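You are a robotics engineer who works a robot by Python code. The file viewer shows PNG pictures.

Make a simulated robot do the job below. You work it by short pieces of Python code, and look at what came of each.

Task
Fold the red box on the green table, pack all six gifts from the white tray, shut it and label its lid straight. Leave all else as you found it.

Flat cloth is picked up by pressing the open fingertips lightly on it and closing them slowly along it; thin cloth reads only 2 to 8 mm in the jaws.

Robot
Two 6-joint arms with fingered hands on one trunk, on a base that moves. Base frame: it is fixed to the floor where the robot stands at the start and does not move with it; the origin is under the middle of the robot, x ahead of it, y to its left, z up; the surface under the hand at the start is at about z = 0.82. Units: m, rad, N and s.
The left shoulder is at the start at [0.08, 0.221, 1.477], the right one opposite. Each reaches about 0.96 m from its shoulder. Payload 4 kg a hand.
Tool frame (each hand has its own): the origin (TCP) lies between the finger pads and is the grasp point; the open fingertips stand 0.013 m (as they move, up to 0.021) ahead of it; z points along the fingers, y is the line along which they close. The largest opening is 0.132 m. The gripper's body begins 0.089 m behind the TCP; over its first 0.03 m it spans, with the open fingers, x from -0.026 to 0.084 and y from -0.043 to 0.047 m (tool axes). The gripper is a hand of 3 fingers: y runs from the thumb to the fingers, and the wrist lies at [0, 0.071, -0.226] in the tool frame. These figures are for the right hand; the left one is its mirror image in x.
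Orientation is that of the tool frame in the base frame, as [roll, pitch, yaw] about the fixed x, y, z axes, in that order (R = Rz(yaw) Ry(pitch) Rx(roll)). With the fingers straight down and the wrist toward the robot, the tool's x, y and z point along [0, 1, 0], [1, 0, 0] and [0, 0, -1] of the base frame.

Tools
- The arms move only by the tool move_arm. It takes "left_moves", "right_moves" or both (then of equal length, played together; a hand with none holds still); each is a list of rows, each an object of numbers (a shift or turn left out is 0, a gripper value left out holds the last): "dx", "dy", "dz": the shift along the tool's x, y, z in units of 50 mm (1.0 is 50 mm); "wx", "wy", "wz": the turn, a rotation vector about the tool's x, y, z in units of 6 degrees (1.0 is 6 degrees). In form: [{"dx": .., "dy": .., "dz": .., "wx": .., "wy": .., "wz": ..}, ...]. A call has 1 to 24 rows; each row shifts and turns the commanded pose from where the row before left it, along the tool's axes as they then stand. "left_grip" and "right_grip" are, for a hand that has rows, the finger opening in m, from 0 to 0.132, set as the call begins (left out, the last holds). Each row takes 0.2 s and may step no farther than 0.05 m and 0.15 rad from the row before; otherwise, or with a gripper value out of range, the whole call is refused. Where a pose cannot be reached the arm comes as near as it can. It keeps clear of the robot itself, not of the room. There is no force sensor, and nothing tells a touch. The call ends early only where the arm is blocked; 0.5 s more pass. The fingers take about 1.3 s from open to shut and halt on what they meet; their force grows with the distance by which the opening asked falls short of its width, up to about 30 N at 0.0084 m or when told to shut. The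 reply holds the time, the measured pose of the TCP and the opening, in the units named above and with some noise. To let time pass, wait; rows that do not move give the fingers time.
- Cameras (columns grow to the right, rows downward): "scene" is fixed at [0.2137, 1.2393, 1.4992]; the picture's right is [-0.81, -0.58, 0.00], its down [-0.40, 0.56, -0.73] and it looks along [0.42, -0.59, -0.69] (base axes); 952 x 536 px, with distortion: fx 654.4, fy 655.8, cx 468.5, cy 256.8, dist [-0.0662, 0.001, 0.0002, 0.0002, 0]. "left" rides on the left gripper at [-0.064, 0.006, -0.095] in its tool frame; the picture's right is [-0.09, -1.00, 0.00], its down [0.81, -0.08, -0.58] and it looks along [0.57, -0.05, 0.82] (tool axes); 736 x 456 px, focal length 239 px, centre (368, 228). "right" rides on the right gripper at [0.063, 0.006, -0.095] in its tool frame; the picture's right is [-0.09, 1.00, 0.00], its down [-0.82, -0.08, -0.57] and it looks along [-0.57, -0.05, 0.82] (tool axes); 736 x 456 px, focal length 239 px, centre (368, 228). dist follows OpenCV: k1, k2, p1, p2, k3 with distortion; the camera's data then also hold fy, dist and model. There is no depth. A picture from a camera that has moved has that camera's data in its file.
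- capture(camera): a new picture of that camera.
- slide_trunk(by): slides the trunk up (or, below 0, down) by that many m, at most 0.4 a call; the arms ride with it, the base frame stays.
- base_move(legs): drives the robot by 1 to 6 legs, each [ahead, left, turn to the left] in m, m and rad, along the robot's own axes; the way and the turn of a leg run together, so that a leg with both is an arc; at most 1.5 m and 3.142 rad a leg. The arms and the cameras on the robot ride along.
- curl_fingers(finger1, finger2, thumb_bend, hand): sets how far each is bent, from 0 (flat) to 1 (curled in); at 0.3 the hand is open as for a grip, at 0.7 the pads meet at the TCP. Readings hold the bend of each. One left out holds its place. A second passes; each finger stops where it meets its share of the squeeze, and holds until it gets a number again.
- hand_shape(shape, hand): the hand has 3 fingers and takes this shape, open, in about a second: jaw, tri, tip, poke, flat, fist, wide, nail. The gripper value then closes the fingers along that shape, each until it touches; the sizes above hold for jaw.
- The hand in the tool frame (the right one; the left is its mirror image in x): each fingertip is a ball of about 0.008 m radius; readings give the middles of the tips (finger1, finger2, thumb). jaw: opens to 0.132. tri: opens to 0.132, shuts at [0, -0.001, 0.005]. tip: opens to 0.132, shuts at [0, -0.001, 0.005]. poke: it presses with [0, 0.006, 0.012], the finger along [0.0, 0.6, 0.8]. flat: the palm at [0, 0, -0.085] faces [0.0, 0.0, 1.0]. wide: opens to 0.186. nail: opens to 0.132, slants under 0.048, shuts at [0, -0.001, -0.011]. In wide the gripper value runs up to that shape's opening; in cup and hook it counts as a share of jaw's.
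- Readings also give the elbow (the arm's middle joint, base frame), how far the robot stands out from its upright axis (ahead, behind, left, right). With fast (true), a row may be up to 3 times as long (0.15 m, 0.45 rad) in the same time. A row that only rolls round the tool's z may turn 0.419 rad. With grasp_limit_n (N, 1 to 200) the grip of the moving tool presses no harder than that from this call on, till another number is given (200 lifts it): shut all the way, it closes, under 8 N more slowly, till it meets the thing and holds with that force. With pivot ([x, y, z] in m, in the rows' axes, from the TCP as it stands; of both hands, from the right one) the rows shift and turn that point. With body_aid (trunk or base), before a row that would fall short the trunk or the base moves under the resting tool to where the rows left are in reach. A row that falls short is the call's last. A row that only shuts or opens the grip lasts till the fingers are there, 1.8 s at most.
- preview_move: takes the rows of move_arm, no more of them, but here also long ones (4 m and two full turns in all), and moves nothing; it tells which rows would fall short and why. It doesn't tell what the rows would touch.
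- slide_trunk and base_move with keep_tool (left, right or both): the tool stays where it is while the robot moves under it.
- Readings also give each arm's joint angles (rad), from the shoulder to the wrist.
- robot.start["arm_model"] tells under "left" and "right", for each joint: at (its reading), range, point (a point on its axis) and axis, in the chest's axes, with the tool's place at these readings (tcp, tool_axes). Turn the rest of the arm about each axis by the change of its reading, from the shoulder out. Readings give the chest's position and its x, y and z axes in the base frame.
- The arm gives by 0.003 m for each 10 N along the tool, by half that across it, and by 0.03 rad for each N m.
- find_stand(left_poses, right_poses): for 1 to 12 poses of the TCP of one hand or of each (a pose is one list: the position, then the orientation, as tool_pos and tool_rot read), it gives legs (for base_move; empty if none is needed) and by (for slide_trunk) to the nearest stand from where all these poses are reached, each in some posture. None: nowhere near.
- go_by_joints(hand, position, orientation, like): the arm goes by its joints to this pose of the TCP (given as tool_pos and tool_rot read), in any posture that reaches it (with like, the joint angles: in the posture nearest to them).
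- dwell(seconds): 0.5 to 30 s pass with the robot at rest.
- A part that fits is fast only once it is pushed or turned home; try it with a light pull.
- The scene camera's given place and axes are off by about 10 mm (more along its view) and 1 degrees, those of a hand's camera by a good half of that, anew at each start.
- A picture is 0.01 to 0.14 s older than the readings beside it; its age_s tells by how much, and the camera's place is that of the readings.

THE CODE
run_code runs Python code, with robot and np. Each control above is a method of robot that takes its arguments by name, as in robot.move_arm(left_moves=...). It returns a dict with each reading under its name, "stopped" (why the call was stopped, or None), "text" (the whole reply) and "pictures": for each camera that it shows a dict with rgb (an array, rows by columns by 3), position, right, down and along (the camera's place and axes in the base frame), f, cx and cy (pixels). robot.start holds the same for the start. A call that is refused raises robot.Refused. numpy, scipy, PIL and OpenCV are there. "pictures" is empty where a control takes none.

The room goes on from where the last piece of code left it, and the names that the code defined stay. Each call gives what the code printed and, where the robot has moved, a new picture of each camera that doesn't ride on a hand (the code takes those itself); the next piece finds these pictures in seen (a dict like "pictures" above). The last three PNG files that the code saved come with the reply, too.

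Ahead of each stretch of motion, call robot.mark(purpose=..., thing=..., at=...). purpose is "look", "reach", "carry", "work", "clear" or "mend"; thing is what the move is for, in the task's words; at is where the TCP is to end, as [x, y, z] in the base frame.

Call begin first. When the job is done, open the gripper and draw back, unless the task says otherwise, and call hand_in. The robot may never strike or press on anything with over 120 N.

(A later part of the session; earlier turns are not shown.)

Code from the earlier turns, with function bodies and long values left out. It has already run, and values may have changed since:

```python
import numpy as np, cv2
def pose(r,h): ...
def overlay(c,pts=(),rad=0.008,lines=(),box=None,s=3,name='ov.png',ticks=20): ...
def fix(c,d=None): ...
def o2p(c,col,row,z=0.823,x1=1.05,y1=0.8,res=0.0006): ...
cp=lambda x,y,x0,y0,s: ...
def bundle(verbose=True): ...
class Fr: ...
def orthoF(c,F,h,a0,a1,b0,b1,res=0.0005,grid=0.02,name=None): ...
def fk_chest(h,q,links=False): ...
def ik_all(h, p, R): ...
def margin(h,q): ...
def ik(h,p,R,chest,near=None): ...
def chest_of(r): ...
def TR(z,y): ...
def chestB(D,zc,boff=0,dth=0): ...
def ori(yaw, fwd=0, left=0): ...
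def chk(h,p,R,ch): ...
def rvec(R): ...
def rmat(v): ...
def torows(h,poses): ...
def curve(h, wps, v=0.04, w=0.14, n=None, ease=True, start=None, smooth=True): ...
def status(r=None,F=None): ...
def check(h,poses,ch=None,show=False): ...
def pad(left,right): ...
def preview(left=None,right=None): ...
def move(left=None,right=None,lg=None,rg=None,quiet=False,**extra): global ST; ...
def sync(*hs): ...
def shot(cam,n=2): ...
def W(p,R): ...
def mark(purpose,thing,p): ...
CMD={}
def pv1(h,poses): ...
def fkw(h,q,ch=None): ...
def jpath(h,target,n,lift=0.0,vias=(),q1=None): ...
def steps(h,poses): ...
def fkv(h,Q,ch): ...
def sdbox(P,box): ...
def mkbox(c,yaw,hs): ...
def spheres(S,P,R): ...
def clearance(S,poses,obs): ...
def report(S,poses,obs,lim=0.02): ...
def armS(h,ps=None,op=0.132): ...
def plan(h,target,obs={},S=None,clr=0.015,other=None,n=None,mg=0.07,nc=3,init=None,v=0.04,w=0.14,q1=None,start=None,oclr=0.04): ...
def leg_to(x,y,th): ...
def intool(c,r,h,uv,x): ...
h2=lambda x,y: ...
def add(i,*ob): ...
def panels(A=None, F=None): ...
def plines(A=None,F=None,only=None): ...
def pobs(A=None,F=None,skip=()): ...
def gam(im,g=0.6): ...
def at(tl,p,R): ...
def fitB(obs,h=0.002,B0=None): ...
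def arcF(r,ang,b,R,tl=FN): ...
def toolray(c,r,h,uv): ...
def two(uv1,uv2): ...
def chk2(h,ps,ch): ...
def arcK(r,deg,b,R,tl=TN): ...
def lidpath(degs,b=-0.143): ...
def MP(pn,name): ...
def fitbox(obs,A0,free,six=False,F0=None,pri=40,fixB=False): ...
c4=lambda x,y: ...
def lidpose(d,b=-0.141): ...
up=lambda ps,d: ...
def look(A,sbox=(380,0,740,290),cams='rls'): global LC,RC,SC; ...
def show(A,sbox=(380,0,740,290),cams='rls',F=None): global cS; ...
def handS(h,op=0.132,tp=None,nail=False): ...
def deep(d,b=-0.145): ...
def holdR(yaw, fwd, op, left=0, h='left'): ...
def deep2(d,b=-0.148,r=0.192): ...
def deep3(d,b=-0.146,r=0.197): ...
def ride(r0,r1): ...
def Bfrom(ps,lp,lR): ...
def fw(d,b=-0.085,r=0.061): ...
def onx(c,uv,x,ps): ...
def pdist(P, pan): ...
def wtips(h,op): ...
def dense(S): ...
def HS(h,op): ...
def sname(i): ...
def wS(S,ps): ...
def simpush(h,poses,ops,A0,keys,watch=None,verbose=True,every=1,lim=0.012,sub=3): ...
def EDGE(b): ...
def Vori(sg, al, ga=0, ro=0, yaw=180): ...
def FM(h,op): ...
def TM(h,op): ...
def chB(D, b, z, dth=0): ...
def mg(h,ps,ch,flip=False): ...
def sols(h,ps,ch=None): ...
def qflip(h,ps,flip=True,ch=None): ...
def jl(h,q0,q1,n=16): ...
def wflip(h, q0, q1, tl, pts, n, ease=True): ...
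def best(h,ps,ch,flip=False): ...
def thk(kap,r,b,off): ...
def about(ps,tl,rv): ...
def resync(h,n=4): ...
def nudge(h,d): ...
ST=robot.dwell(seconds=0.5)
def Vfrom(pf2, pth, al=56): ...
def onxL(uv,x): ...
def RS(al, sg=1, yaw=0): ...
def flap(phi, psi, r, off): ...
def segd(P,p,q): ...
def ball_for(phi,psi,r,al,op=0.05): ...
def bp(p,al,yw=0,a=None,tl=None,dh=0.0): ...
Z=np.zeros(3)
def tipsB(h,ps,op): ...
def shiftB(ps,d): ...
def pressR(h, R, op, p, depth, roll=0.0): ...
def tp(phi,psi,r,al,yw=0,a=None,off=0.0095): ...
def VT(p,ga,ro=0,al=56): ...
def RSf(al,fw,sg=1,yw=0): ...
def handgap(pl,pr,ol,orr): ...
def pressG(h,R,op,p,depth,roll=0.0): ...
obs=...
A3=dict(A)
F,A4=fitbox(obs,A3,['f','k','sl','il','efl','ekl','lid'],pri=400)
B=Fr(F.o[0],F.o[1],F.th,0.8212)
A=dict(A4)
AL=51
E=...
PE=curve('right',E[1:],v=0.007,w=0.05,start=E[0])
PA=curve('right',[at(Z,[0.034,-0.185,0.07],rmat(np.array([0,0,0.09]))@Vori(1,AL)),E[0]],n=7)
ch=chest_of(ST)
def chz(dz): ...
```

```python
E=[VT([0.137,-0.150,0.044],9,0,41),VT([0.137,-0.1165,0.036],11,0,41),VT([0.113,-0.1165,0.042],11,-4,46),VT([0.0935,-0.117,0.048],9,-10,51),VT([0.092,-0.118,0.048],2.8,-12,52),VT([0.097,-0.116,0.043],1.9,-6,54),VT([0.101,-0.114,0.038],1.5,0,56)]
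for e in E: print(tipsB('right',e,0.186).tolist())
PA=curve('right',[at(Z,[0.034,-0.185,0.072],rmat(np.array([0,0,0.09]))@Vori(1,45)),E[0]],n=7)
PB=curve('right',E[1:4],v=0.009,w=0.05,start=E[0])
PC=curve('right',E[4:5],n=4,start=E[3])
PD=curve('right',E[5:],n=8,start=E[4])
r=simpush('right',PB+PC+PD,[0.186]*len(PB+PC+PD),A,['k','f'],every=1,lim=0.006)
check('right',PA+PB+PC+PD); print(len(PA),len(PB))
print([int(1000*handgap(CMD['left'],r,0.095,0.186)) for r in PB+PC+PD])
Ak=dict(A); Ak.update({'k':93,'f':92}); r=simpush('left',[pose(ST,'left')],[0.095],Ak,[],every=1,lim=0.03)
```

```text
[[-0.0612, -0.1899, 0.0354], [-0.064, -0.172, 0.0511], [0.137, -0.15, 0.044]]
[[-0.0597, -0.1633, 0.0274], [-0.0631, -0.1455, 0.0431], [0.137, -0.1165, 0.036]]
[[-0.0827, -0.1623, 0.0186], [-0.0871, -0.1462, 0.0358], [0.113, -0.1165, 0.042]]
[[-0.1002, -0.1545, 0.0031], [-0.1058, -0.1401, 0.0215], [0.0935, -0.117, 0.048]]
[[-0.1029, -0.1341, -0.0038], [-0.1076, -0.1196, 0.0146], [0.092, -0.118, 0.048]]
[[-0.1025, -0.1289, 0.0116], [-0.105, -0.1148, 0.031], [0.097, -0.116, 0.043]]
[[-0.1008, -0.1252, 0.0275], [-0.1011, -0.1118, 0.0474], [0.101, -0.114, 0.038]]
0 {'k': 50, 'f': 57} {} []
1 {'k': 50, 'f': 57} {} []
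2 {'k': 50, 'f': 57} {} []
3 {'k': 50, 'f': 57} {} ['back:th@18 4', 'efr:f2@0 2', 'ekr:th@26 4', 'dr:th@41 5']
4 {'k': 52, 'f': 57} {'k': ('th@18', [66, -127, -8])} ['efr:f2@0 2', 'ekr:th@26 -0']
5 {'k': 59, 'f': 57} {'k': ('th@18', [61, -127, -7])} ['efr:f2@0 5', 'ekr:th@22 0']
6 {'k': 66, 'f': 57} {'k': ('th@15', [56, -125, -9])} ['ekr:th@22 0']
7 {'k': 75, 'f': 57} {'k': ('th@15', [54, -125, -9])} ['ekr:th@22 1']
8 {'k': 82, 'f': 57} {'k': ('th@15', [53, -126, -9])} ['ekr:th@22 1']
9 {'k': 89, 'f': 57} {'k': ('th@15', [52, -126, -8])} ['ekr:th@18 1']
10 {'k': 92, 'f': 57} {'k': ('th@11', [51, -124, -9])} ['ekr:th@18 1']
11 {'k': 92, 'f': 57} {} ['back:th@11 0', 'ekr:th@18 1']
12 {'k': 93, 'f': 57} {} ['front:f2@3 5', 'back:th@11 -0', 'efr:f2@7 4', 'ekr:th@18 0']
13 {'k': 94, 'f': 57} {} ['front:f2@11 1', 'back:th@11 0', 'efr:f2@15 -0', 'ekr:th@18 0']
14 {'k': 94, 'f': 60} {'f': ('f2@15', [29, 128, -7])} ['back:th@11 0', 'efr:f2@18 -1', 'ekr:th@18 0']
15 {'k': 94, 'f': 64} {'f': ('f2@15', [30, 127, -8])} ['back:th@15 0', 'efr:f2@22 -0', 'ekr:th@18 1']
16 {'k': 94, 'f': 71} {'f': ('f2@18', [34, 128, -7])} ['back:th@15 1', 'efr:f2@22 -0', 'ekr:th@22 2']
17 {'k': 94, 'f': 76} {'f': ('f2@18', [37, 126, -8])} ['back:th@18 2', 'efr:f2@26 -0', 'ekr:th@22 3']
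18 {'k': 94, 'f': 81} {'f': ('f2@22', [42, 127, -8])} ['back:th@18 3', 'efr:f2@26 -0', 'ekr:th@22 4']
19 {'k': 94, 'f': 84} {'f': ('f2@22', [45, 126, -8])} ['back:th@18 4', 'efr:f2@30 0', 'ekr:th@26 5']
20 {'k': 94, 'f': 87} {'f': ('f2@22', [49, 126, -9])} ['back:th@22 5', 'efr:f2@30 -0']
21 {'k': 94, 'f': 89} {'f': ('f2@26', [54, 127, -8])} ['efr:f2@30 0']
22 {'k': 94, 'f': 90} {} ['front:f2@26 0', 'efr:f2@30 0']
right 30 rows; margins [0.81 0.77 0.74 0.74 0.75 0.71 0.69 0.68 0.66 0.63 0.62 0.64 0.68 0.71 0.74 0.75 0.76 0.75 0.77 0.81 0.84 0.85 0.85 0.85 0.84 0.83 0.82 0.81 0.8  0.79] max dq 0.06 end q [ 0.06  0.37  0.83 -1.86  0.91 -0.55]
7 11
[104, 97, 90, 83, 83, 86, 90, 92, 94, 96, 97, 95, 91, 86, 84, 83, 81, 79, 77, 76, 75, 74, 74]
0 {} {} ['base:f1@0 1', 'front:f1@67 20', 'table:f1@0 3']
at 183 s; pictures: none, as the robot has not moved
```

```python
E[1]=VT([0.133,-0.1165,0.034],11,0,41)
PAB=curve('right',[at(Z,[0.034,-0.185,0.072],rmat(np.array([0,0,0.09]))@Vori(1,45)),E[0]],n=7,ease=True)+curve('right',E[1:4],v=0.009,w=0.05,start=E[0])
mark('work','back wall of the red box',PAB[-1][0])
move(right=PAB,rg=0.186)
A['k']=90
look(A,(540,40,920,400),'rs')
```

```text
left tcp [-0.0025  0.0006  0.0154] err [ 3.3 -1.3  8.6] [ 0.9 -1.   0.6] open 0.0943 wide q [-0.46  0.4   1.03 -0.69 -1.4  -1.56]
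   tips [[-0.0459, -0.0339, 0.0105], [-0.0287, -0.0511, 0.0101], [0.0332, 0.0447, 0.0106]]
right tcp [-0.0041 -0.123   0.0227] err [ 1.3 -0.5  0.4] [ 0.1 -0.3 -0.4] open 0.1831 wide q [ 0.1   0.38  0.79 -1.76  0.99 -0.87]
   tips [[-0.101, -0.1544, 0.0036], [-0.1059, -0.1398, 0.0207], [0.0938, -0.1186, 0.0481]]
t 186.7 stopped None chest z 1.4769
at 187 s; pictures: scene, r.png, s.png
```

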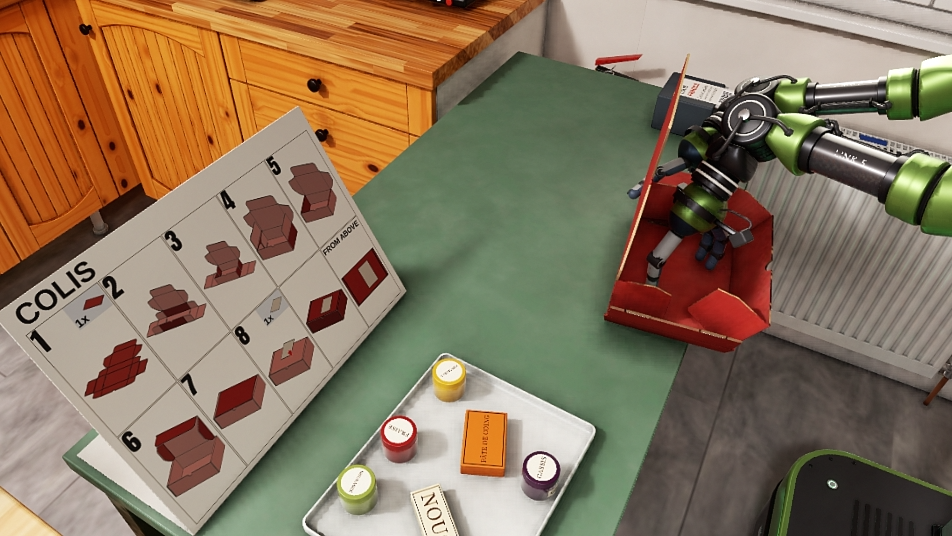

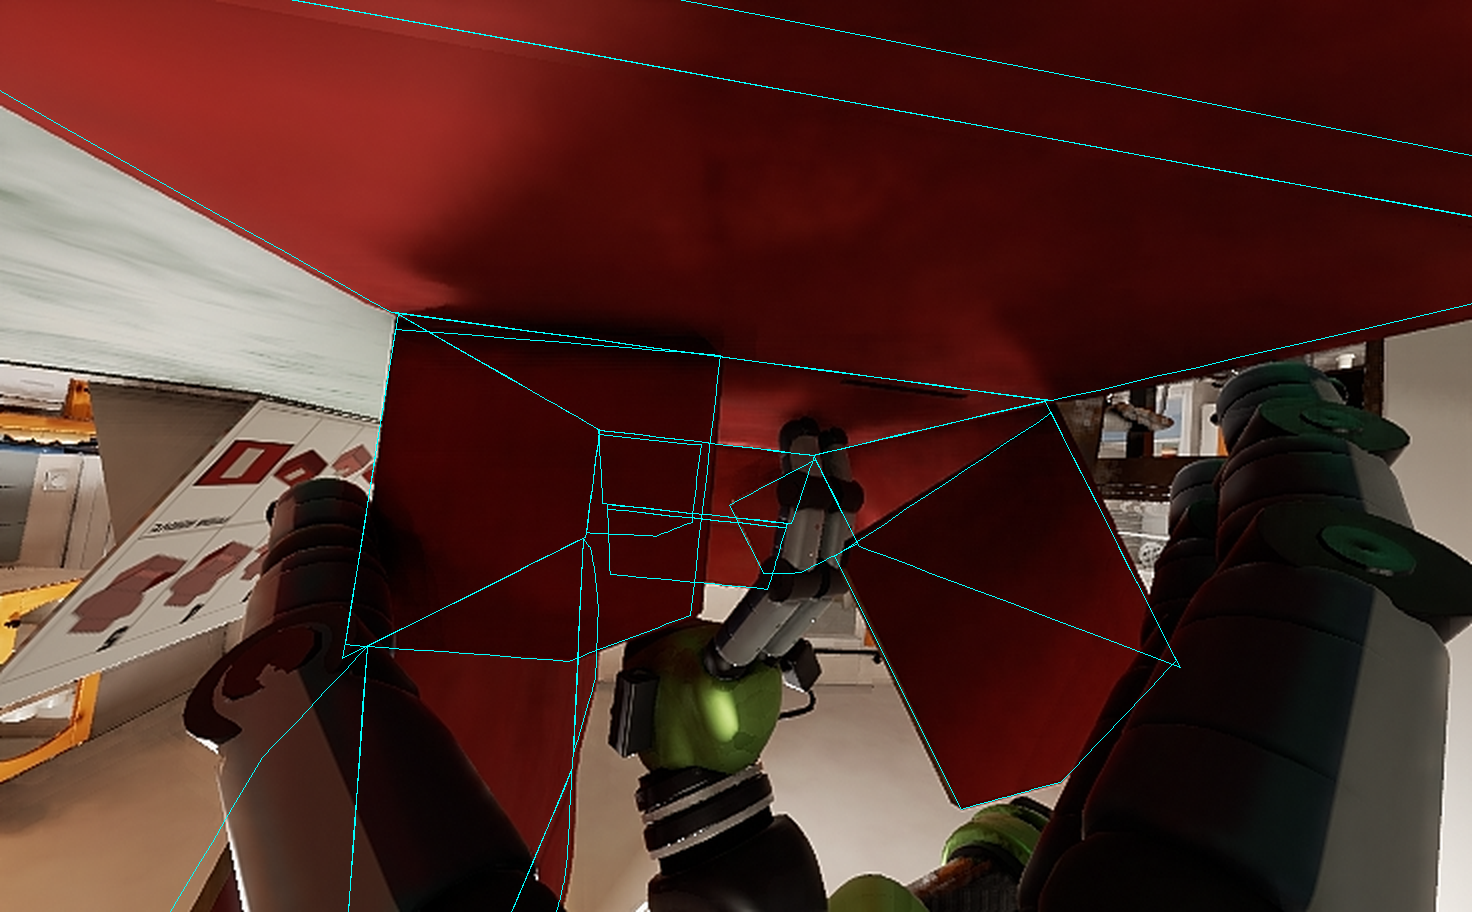

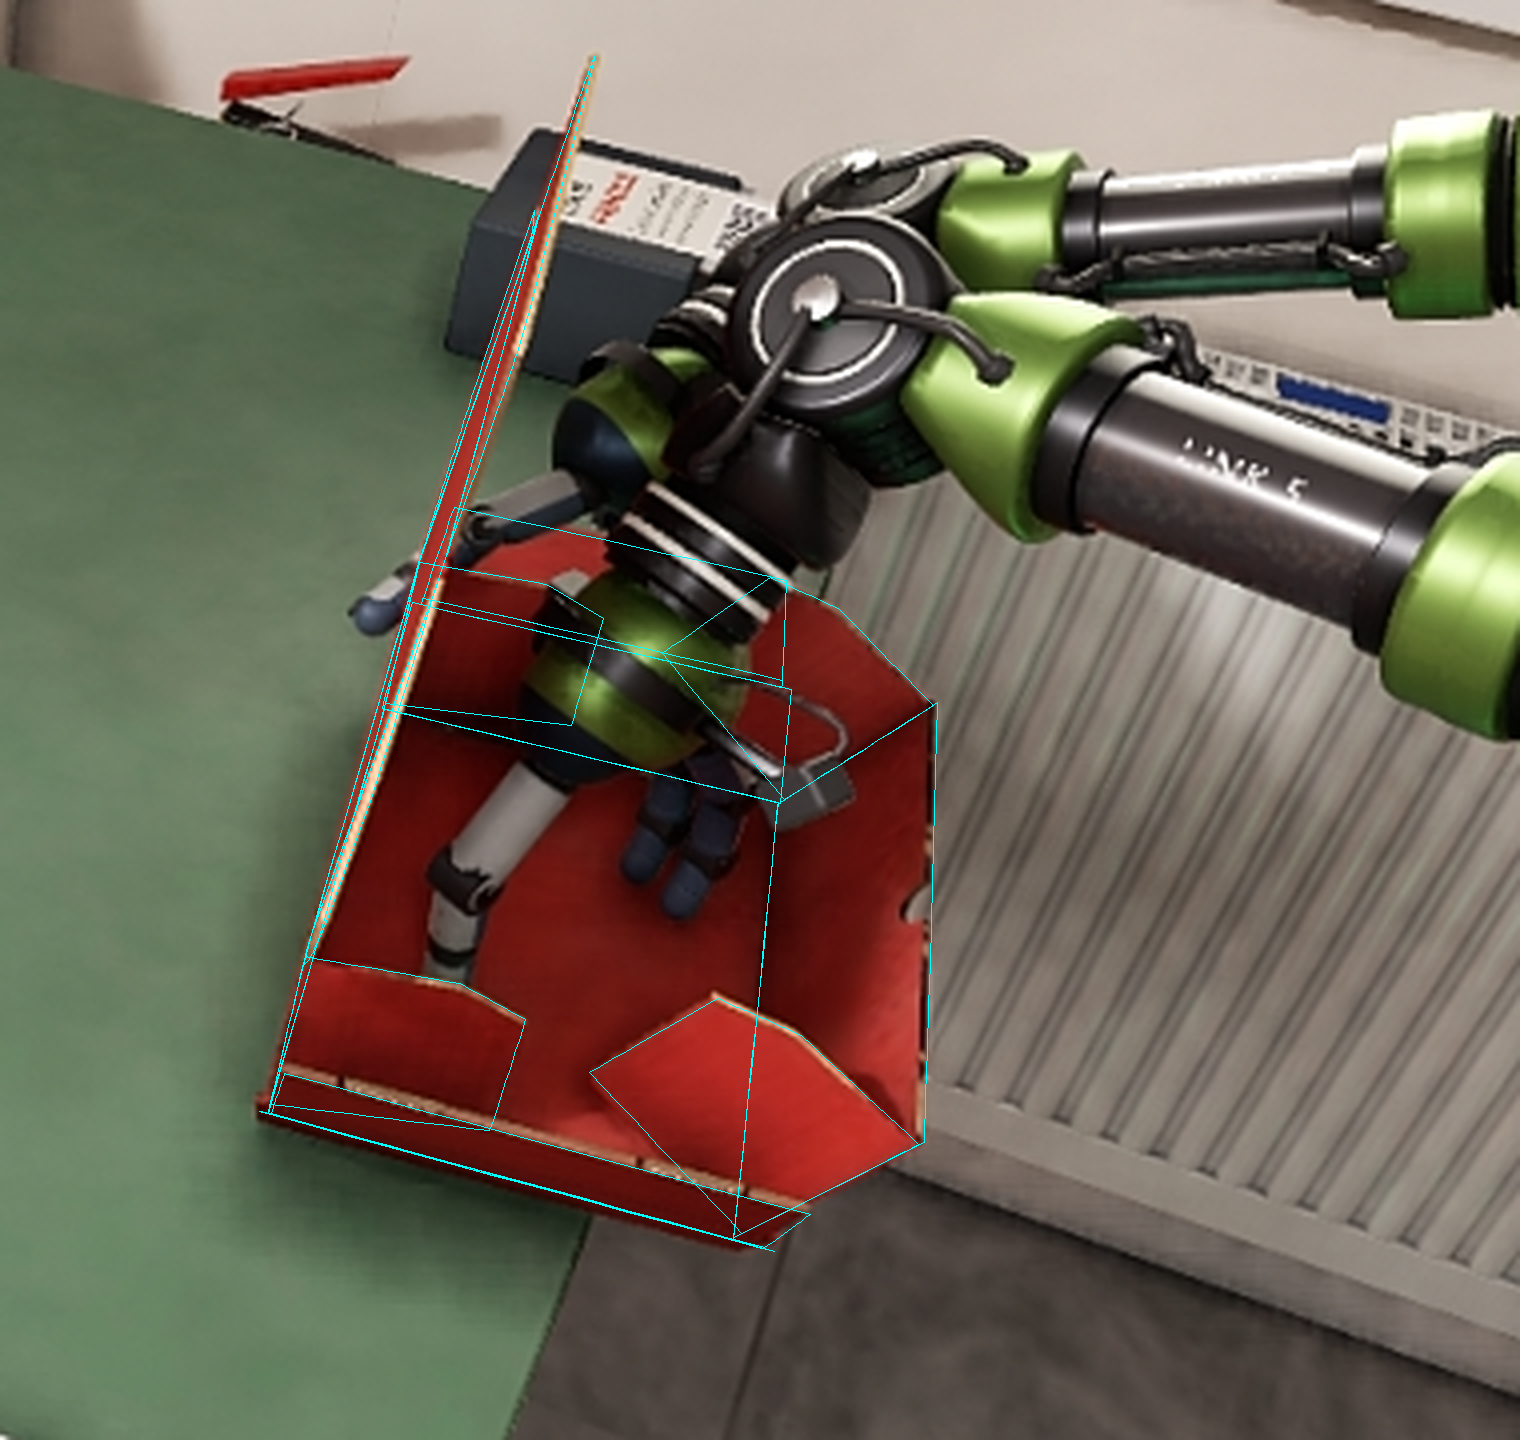

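```python
E[4]=VT([0.0915,-0.118,0.048],2.4,-12,52)
PC=curve('right',[VT([0.092,-0.1175,0.048],6,-11.5,51.5),E[4]],n=4)
mark('reach','front wall of the red box',PC[-1][0])
move(right=PC)
A['k']=92
look(A,(540,40,920,400),'r')
```

```text
left tcp [-0.0027  0.0004  0.0154] err [ 3.2 -1.4  8.6] [ 1.3 -1.   0.4] open 0.0952 wide q [-0.46  0.4   1.03 -0.7  -1.41 -1.55]
   tips [[-0.0473, -0.034, 0.0108], [-0.0283, -0.0496, 0.0107], [0.0327, 0.0442, 0.0111]]
right tcp [-0.0061 -0.1126  0.02  ] err [ 0.3 -0.7  0.9] [-0.1 -0.3 -0.4] open 0.1859 wide q [ 0.08  0.28  0.9  -1.69  0.87 -0.86]
   tips [[-0.1053, -0.1325, -0.003], [-0.109, -0.1177, 0.0143], [0.0929, -0.1214, 0.0513]]
t 188.1 stopped None chest z 1.4768
at 188 s; pictures: scene, r.png
```

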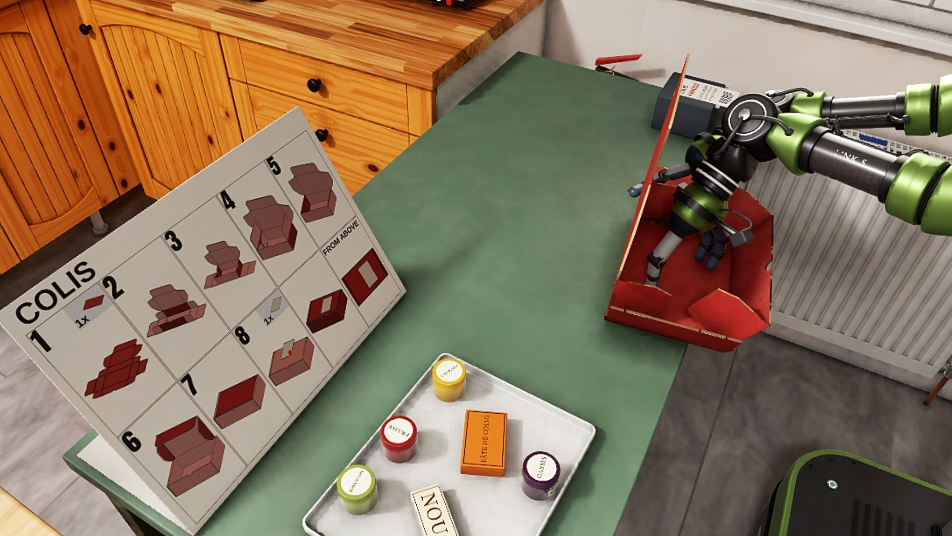

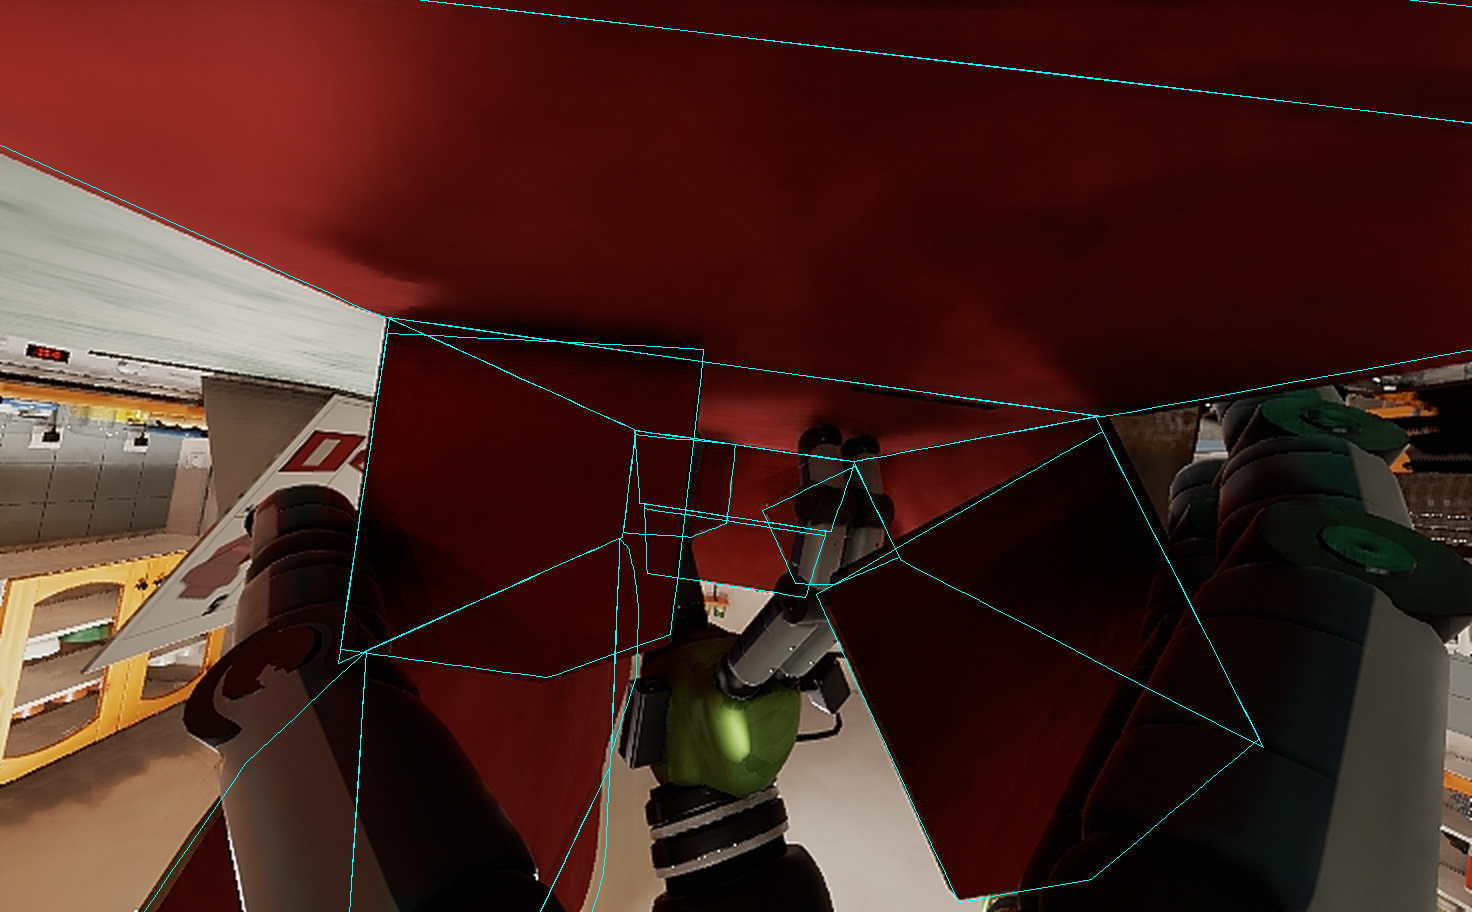

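```python
E[5]=VT([0.096,-0.116,0.043],1.7,-6,54); E[6]=VT([0.1005,-0.1135,0.038],1.3,0,56)
PD=curve('right',E[5:],n=8)
mark('work','front wall of the red box',PD[-1][0])
move(right=PD)
A['k']=86; A['f']=88
look(A,(540,40,920,400),'rs')
```

```text
left tcp [-0.0027  0.0005  0.0153] err [ 3.2 -1.3  8.5] [ 1.2 -0.9  0.5] open 0.0951 wide q [-0.46  0.4   1.03 -0.69 -1.4  -1.56]
   tips [[-0.0475, -0.0359, 0.0109], [-0.0281, -0.0496, 0.0108], [0.0325, 0.0444, 0.0108]]
right tcp [-0.0018 -0.1076  0.033 ] err [-0.6 -2.6  2.3] [ 0.1 -0.6  0. ] open 0.1858 wide q [ 0.07  0.36  0.84 -1.84  0.91 -0.57]
   tips [[-0.1037, -0.1264, 0.0296], [-0.1034, -0.1134, 0.0489], [0.1015, -0.1182, 0.0426]]
t 190.3 stopped None chest z 1.4766
at 190 s; pictures: scene, r.png, s.png
```

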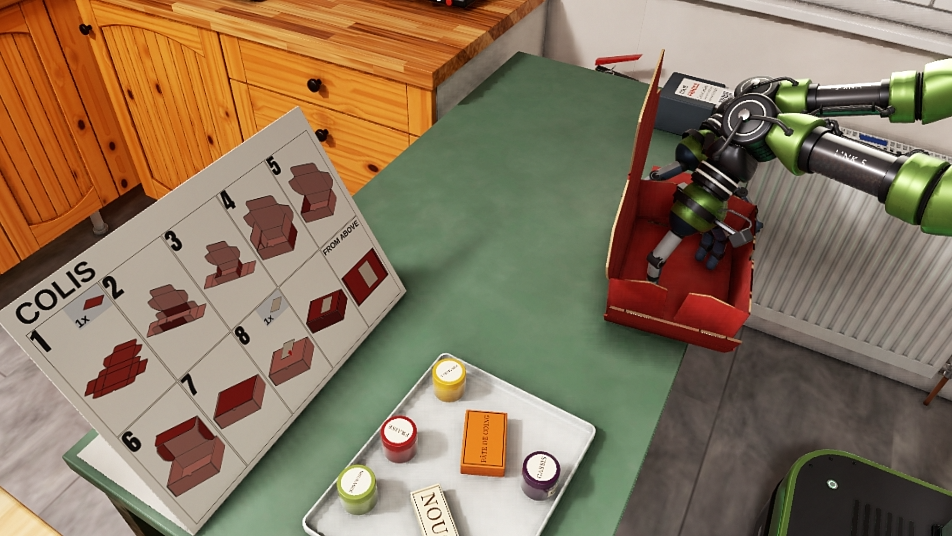

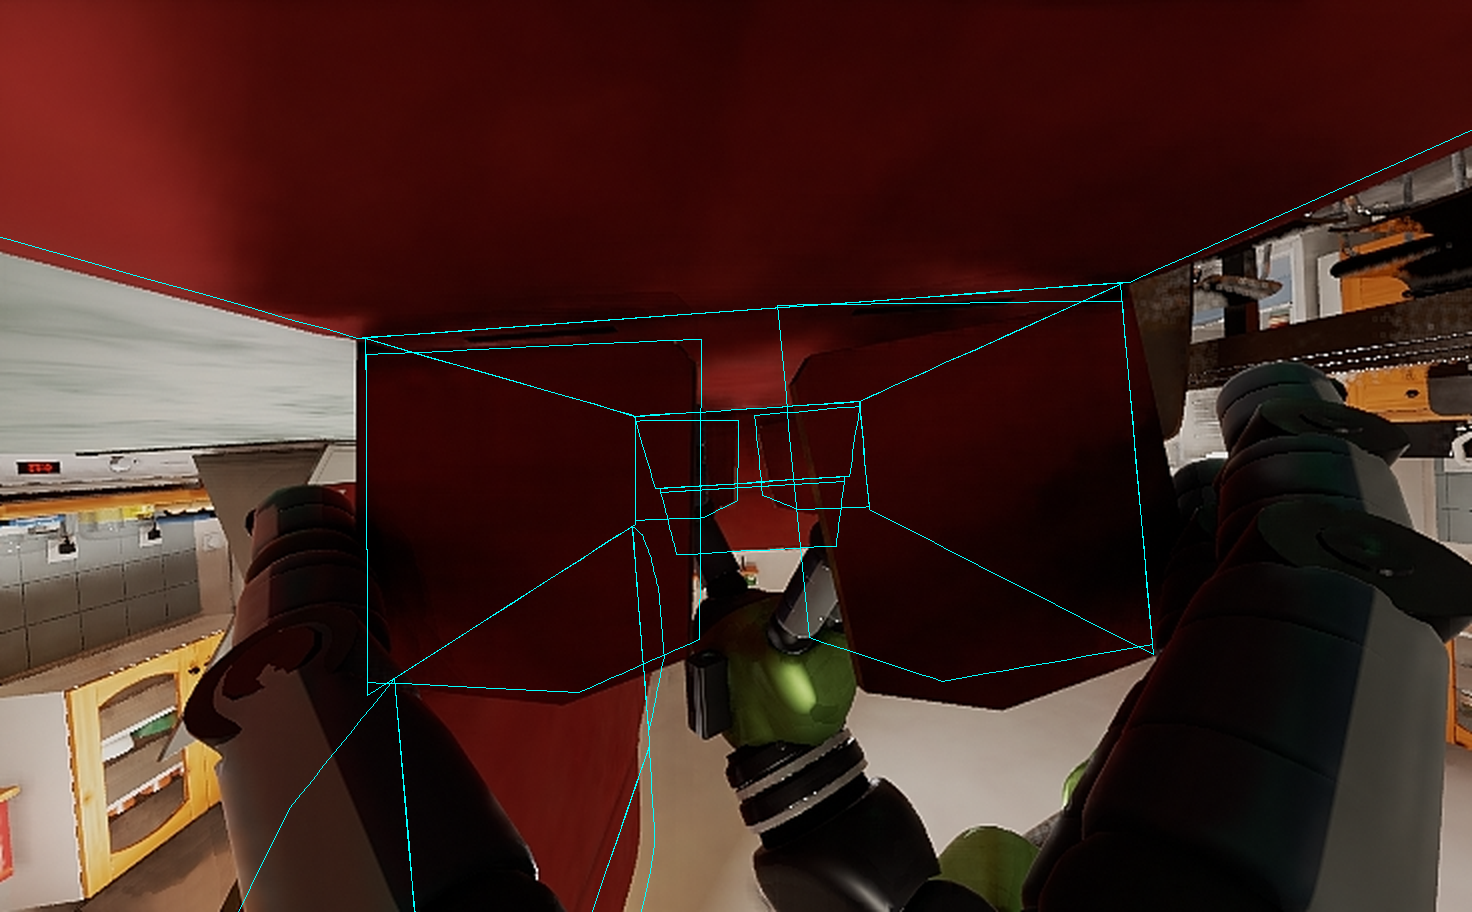

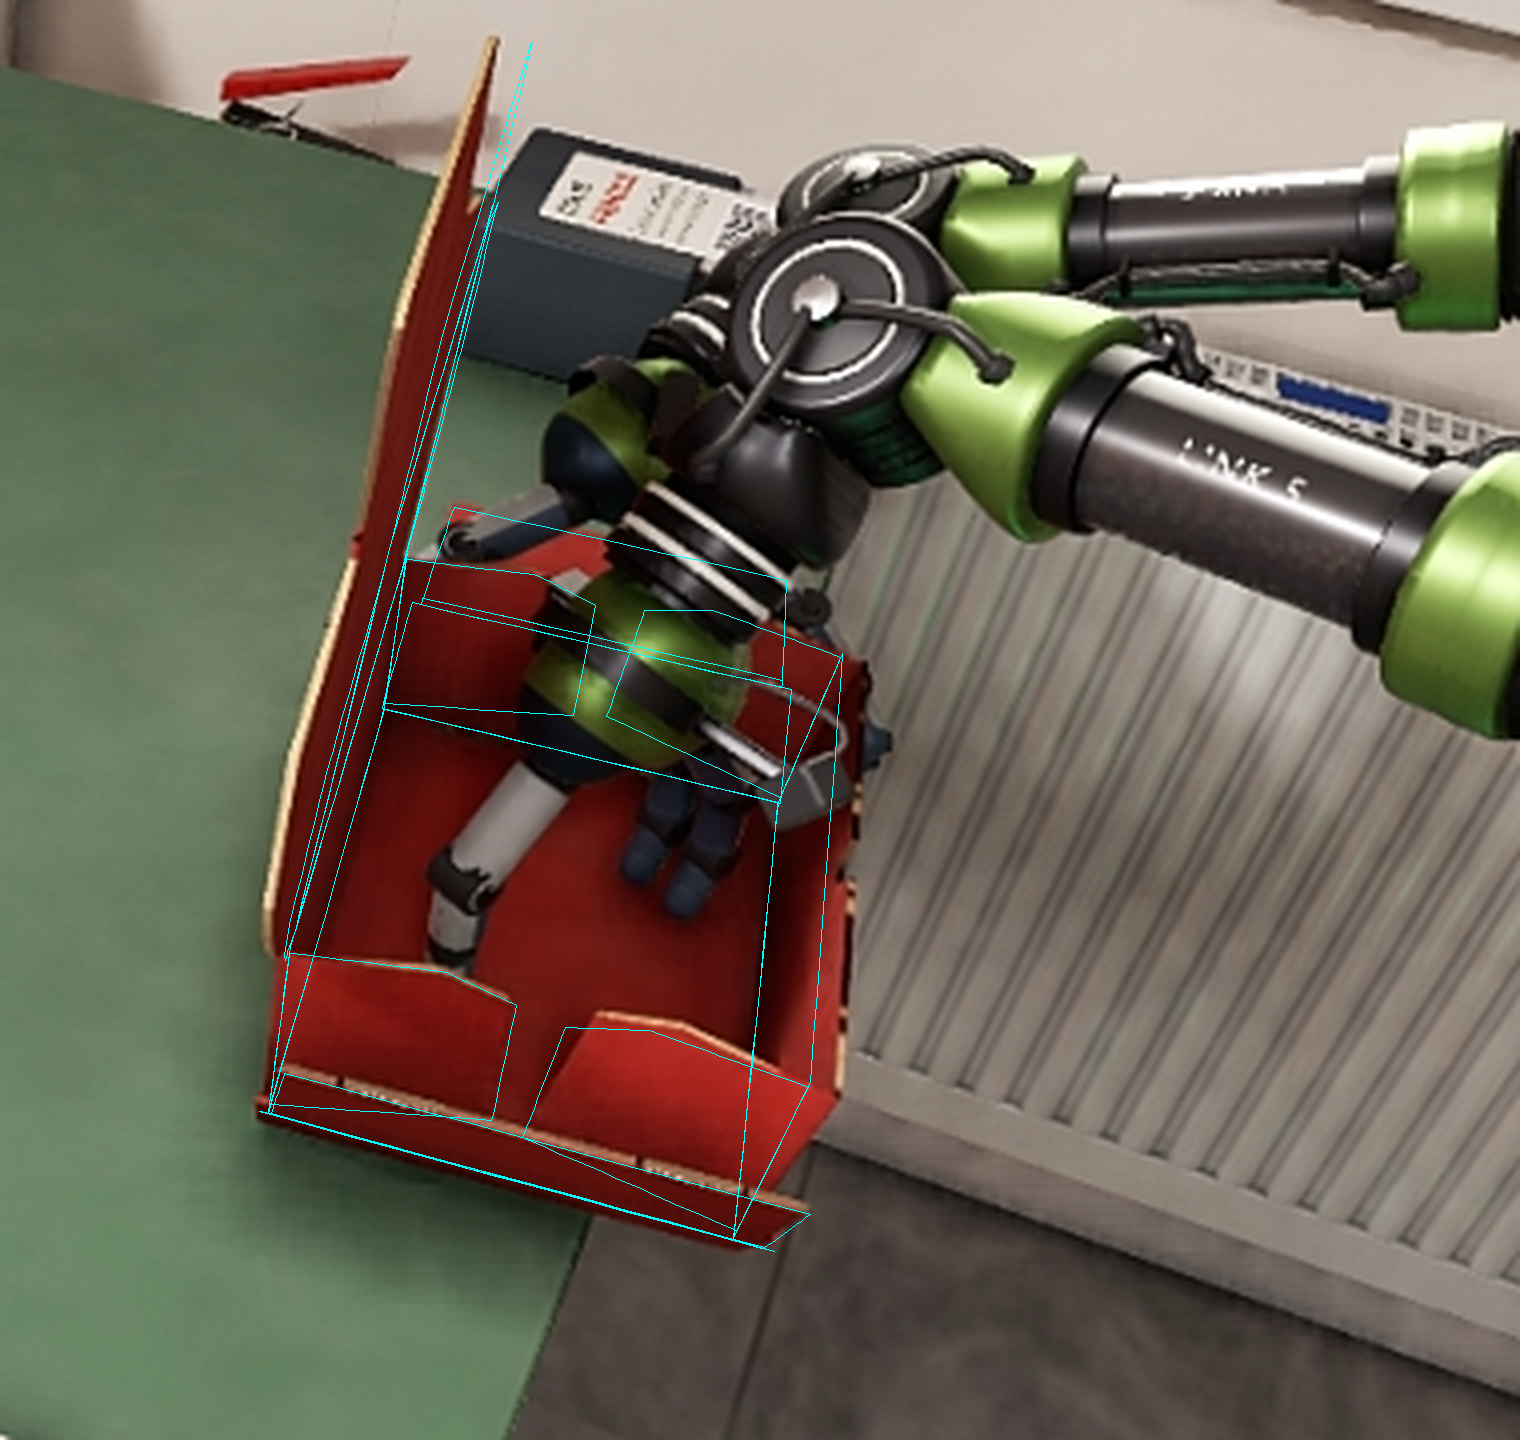

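```python
E7=VT([0.1012,-0.1095,0.049],1.3,0,57)
PD=curve('right',[E7],n=4)
mark('work','front and back walls of the red box',PD[-1][0])
move(right=PD)
A['k']=85; A['f']=85
look(A,(540,40,920,400),'rs')
```

```text
left tcp [-0.0017  0.0016  0.0149] err [ 4.1 -0.2  8.1] [ 0.8 -0.8  0.5] open 0.0946 wide q [-0.46  0.4   1.04 -0.69 -1.4  -1.56]
   tips [[-0.0466, -0.0348, 0.0108], [-0.0273, -0.0485, 0.0107], [0.0355, 0.0464, 0.0112]]
right tcp [-0.0005 -0.1038  0.0417] err [-0.  -2.9 -0.2] [ 0.2 -0.2 -0.2] open 0.1857 wide q [ 0.07  0.35  0.87 -1.85  0.92 -0.52]
   tips [[-0.1026, -0.1222, 0.0387], [-0.1021, -0.1096, 0.0583], [0.104, -0.1143, 0.0499]]
t 191.7 stopped None chest z 1.4754
at 192 s; pictures: scene, r.png, s.png
```

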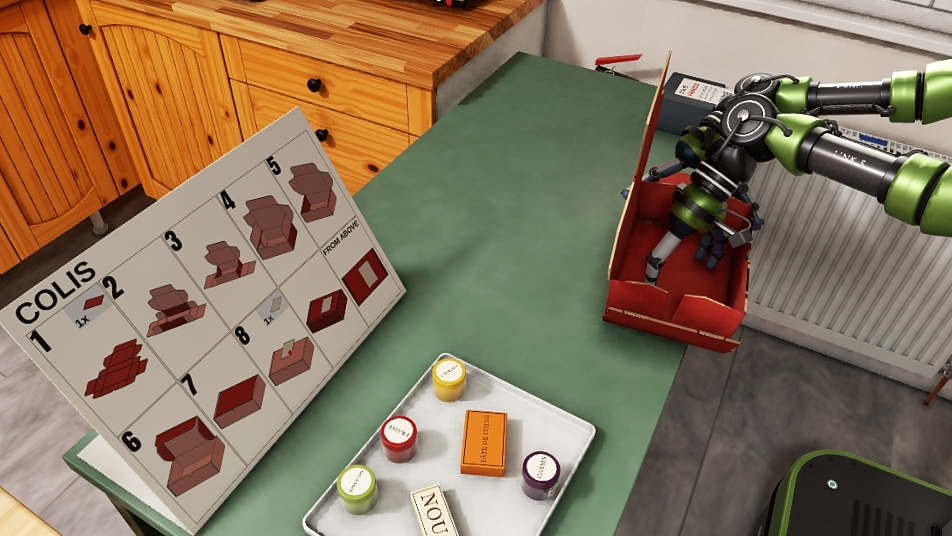

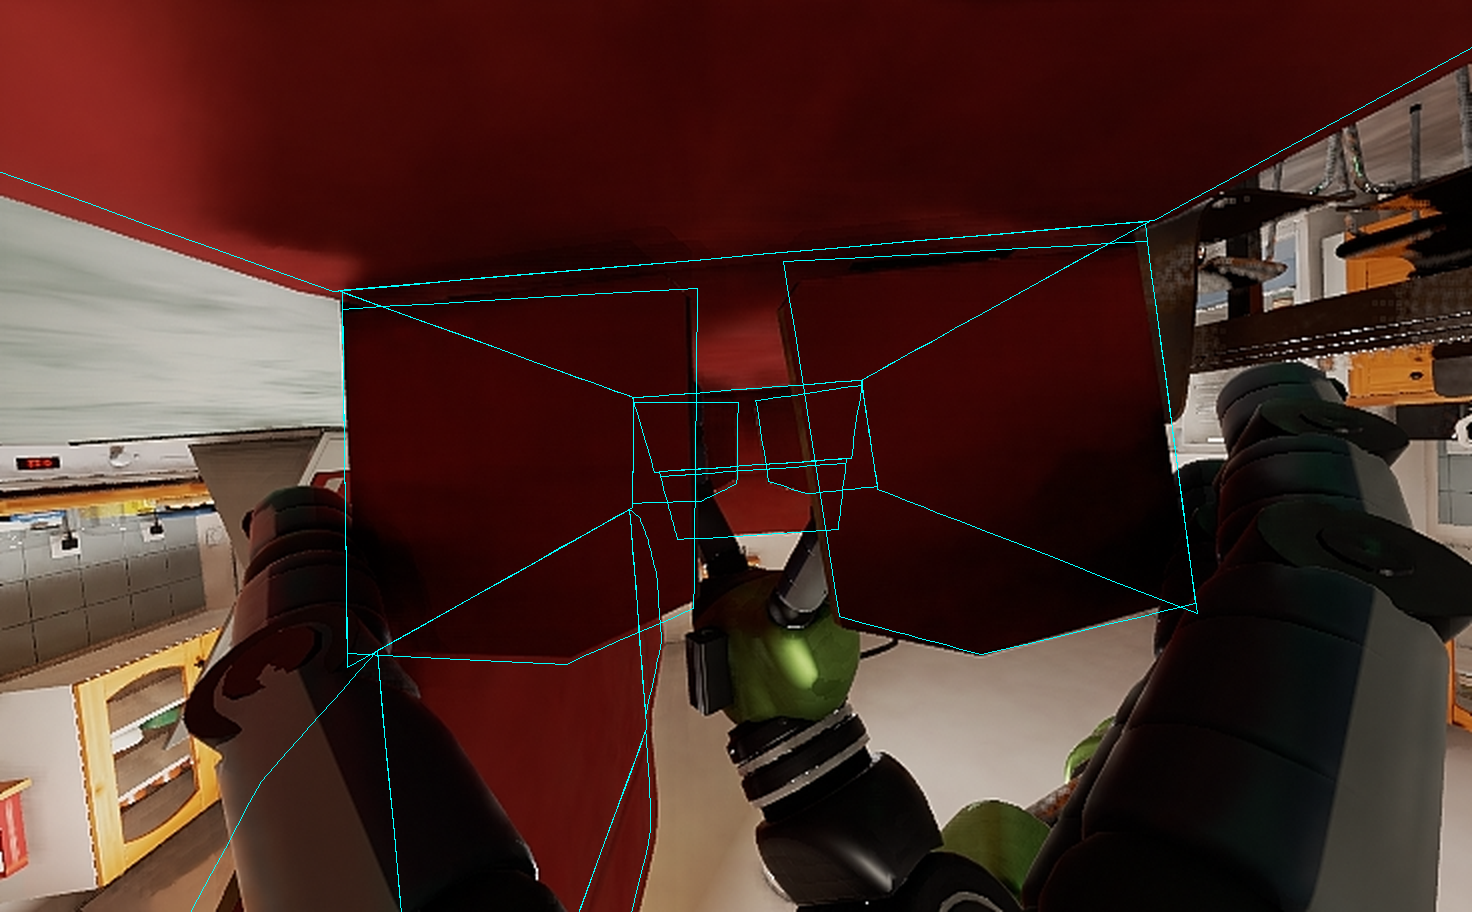

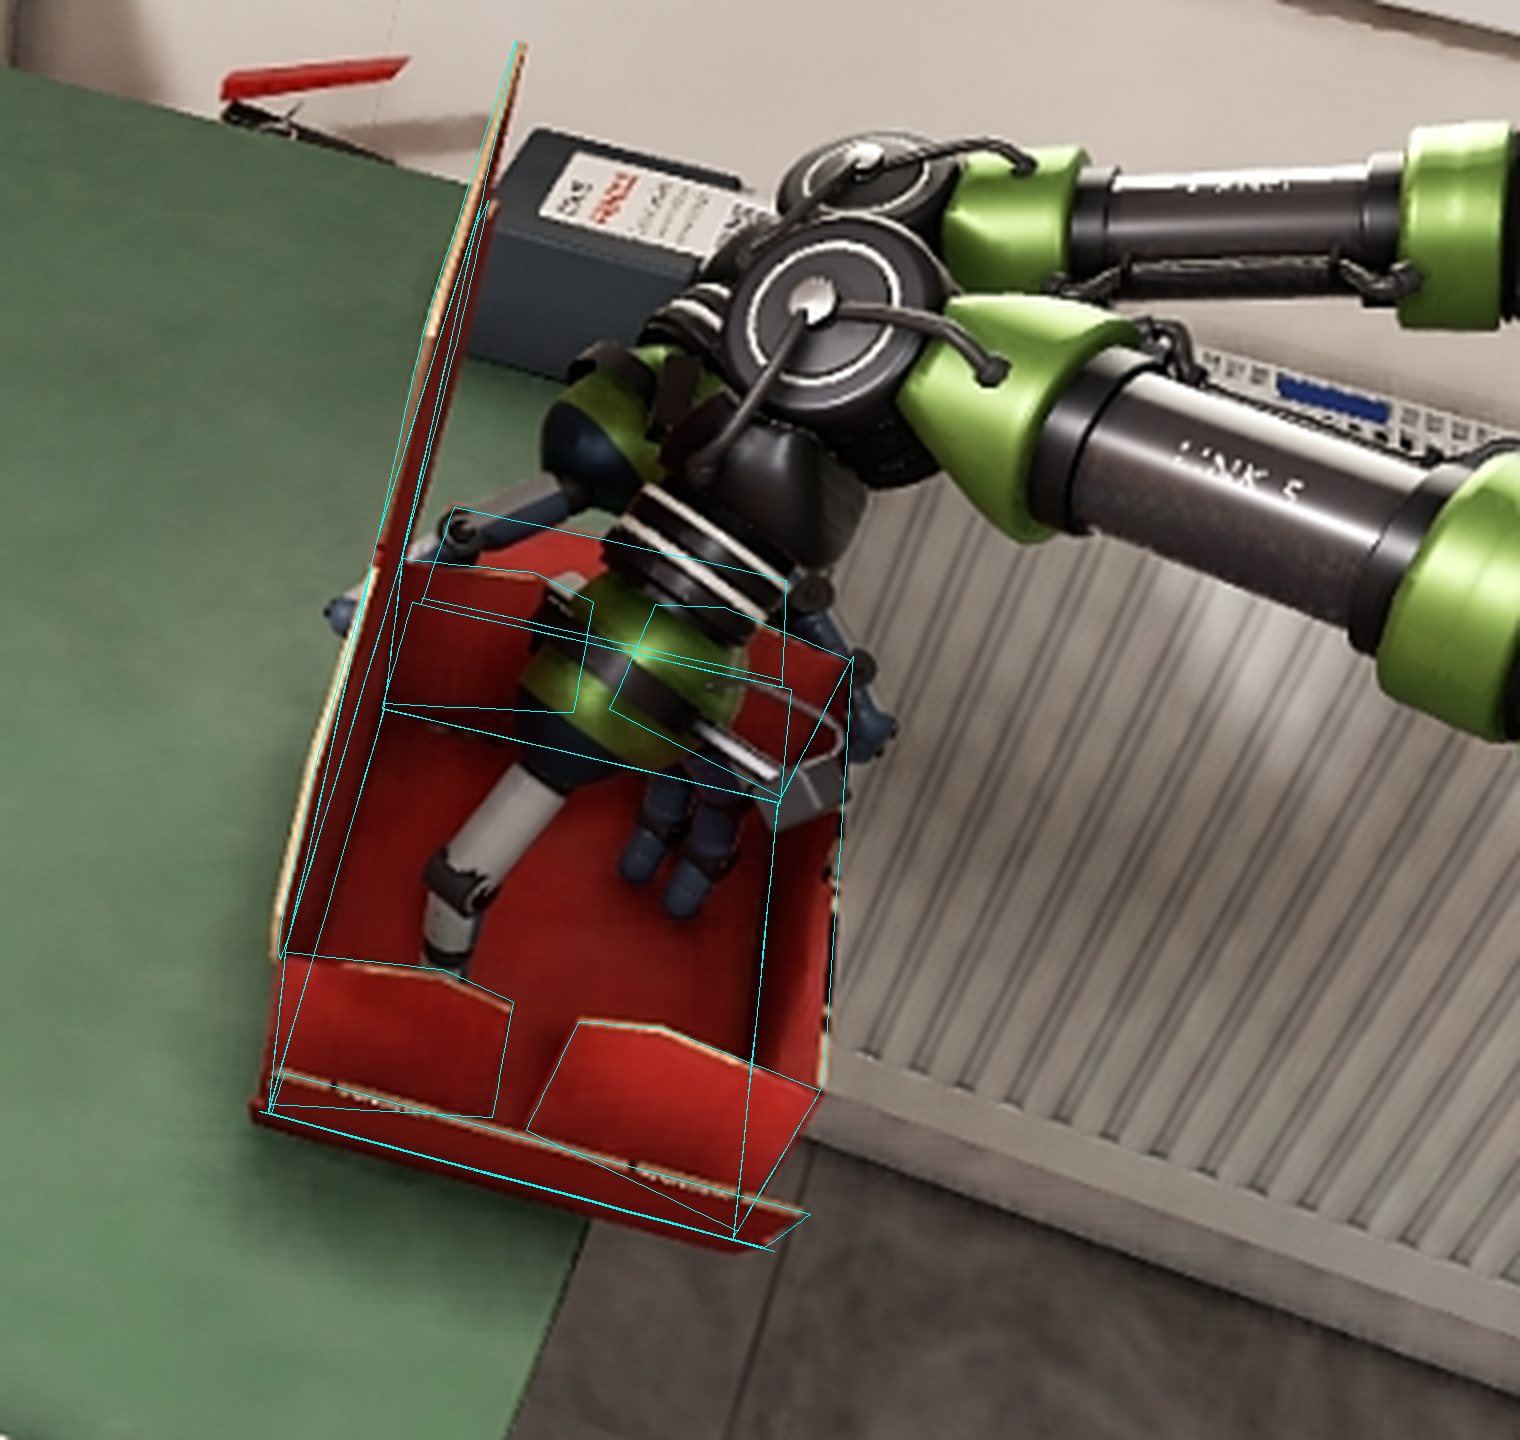

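```python
a0=-0.016
hl=CMD['left']
wl=[up(hl,0.035),at(Z,[-0.008,0.03,0.11],RSf(8,3,1,-40)),at(Z,[-0.016,0.12,0.165],RSf(25,6,1,-28)),at(Z,[-0.018,0.225,0.175],RSf(42,6,1,-15))]
PL=curve('left',wl,v=0.03)
check('left',PL)
r=simpush('left',PL[1:],[0.095]*(len(PL)-1),A,[],every=1,lim=0.018)
print([int(1000*handgap(l,CMD['right'],0.095,0.186)) for l in PL])
```

```text
left 12 rows; margins [0.58 0.51 0.46 0.41 0.35 0.3  0.25 0.22 0.19 0.17 0.16 0.15] max dq 0.13 end q [ 0.31  0.27  1.67  0.05 -1.86 -2.  ]
0 {} {} []
1 {} {} []
2 {} {} []
3 {} {} []
4 {} {} []
5 {} {} []
6 {} {} []
7 {} {} []
8 {} {} ['il:th@0 6']
9 {} {} ['il:th@0 16']
10 {} {} []
[69, 71, 82, 100, 125, 153, 182, 212, 241, 271, 301, 315]
at 192 s; pictures: none, as the robot has not moved
```

```python
wl=[up(hl,0.035),at(Z,[-0.008,0.03,0.115],RSf(8,3,1,-40)),at(Z,[-0.016,0.12,0.178],RSf(24,6,1,-28)),at(Z,[-0.018,0.235,0.18],RSf(42,6,1,-15))]
PL=curve('left',wl,v=0.03)
check('left',PL)
r=simpush('left',PL[6:],[0.095]*(len(PL)-6),A,[],every=1,lim=0.02)
mark('reach','left side wall of the red box',PL[-1][0])
move(left=PL)
look(A,(540,40,920,400),'rls')
```

```text
left 13 rows; margins [0.59 0.52 0.46 0.41 0.36 0.3  0.24 0.2  0.18 0.17 0.15 0.14 0.14] max dq 0.12 end q [ 0.33  0.28  1.67  0.06 -1.87 -2.02]
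0 {} {} []
1 {} {} []
2 {} {} []
3 {} {} []
4 {} {} ['il:th@0 12']
5 {} {} []
6 {} {} []
left tcp [-0.019   0.2368  0.1812] err [-1.   1.8  1.2] [-0.2  0.2  0.2] open 0.0956 wide q [ 0.34  0.27  1.69  0.06 -1.88 -2.02]
   tips [[-0.0453, 0.1961, 0.2129], [-0.0221, 0.1908, 0.2147], [-0.0047, 0.2742, 0.142]]
right tcp [ 0.0023 -0.0994  0.0423] err [2.8 1.5 0.4] [-0.   0.  -0.1] open 0.1857 wide q [ 0.06  0.34  0.89 -1.86  0.92 -0.51]
   tips [[-0.0997, -0.1179, 0.0397], [-0.1004, -0.106, 0.0599], [0.1061, -0.11, 0.0502]]
t 195.0 stopped None chest z 1.4769
at 196 s; pictures: scene, r.png, l.png, s.png
```

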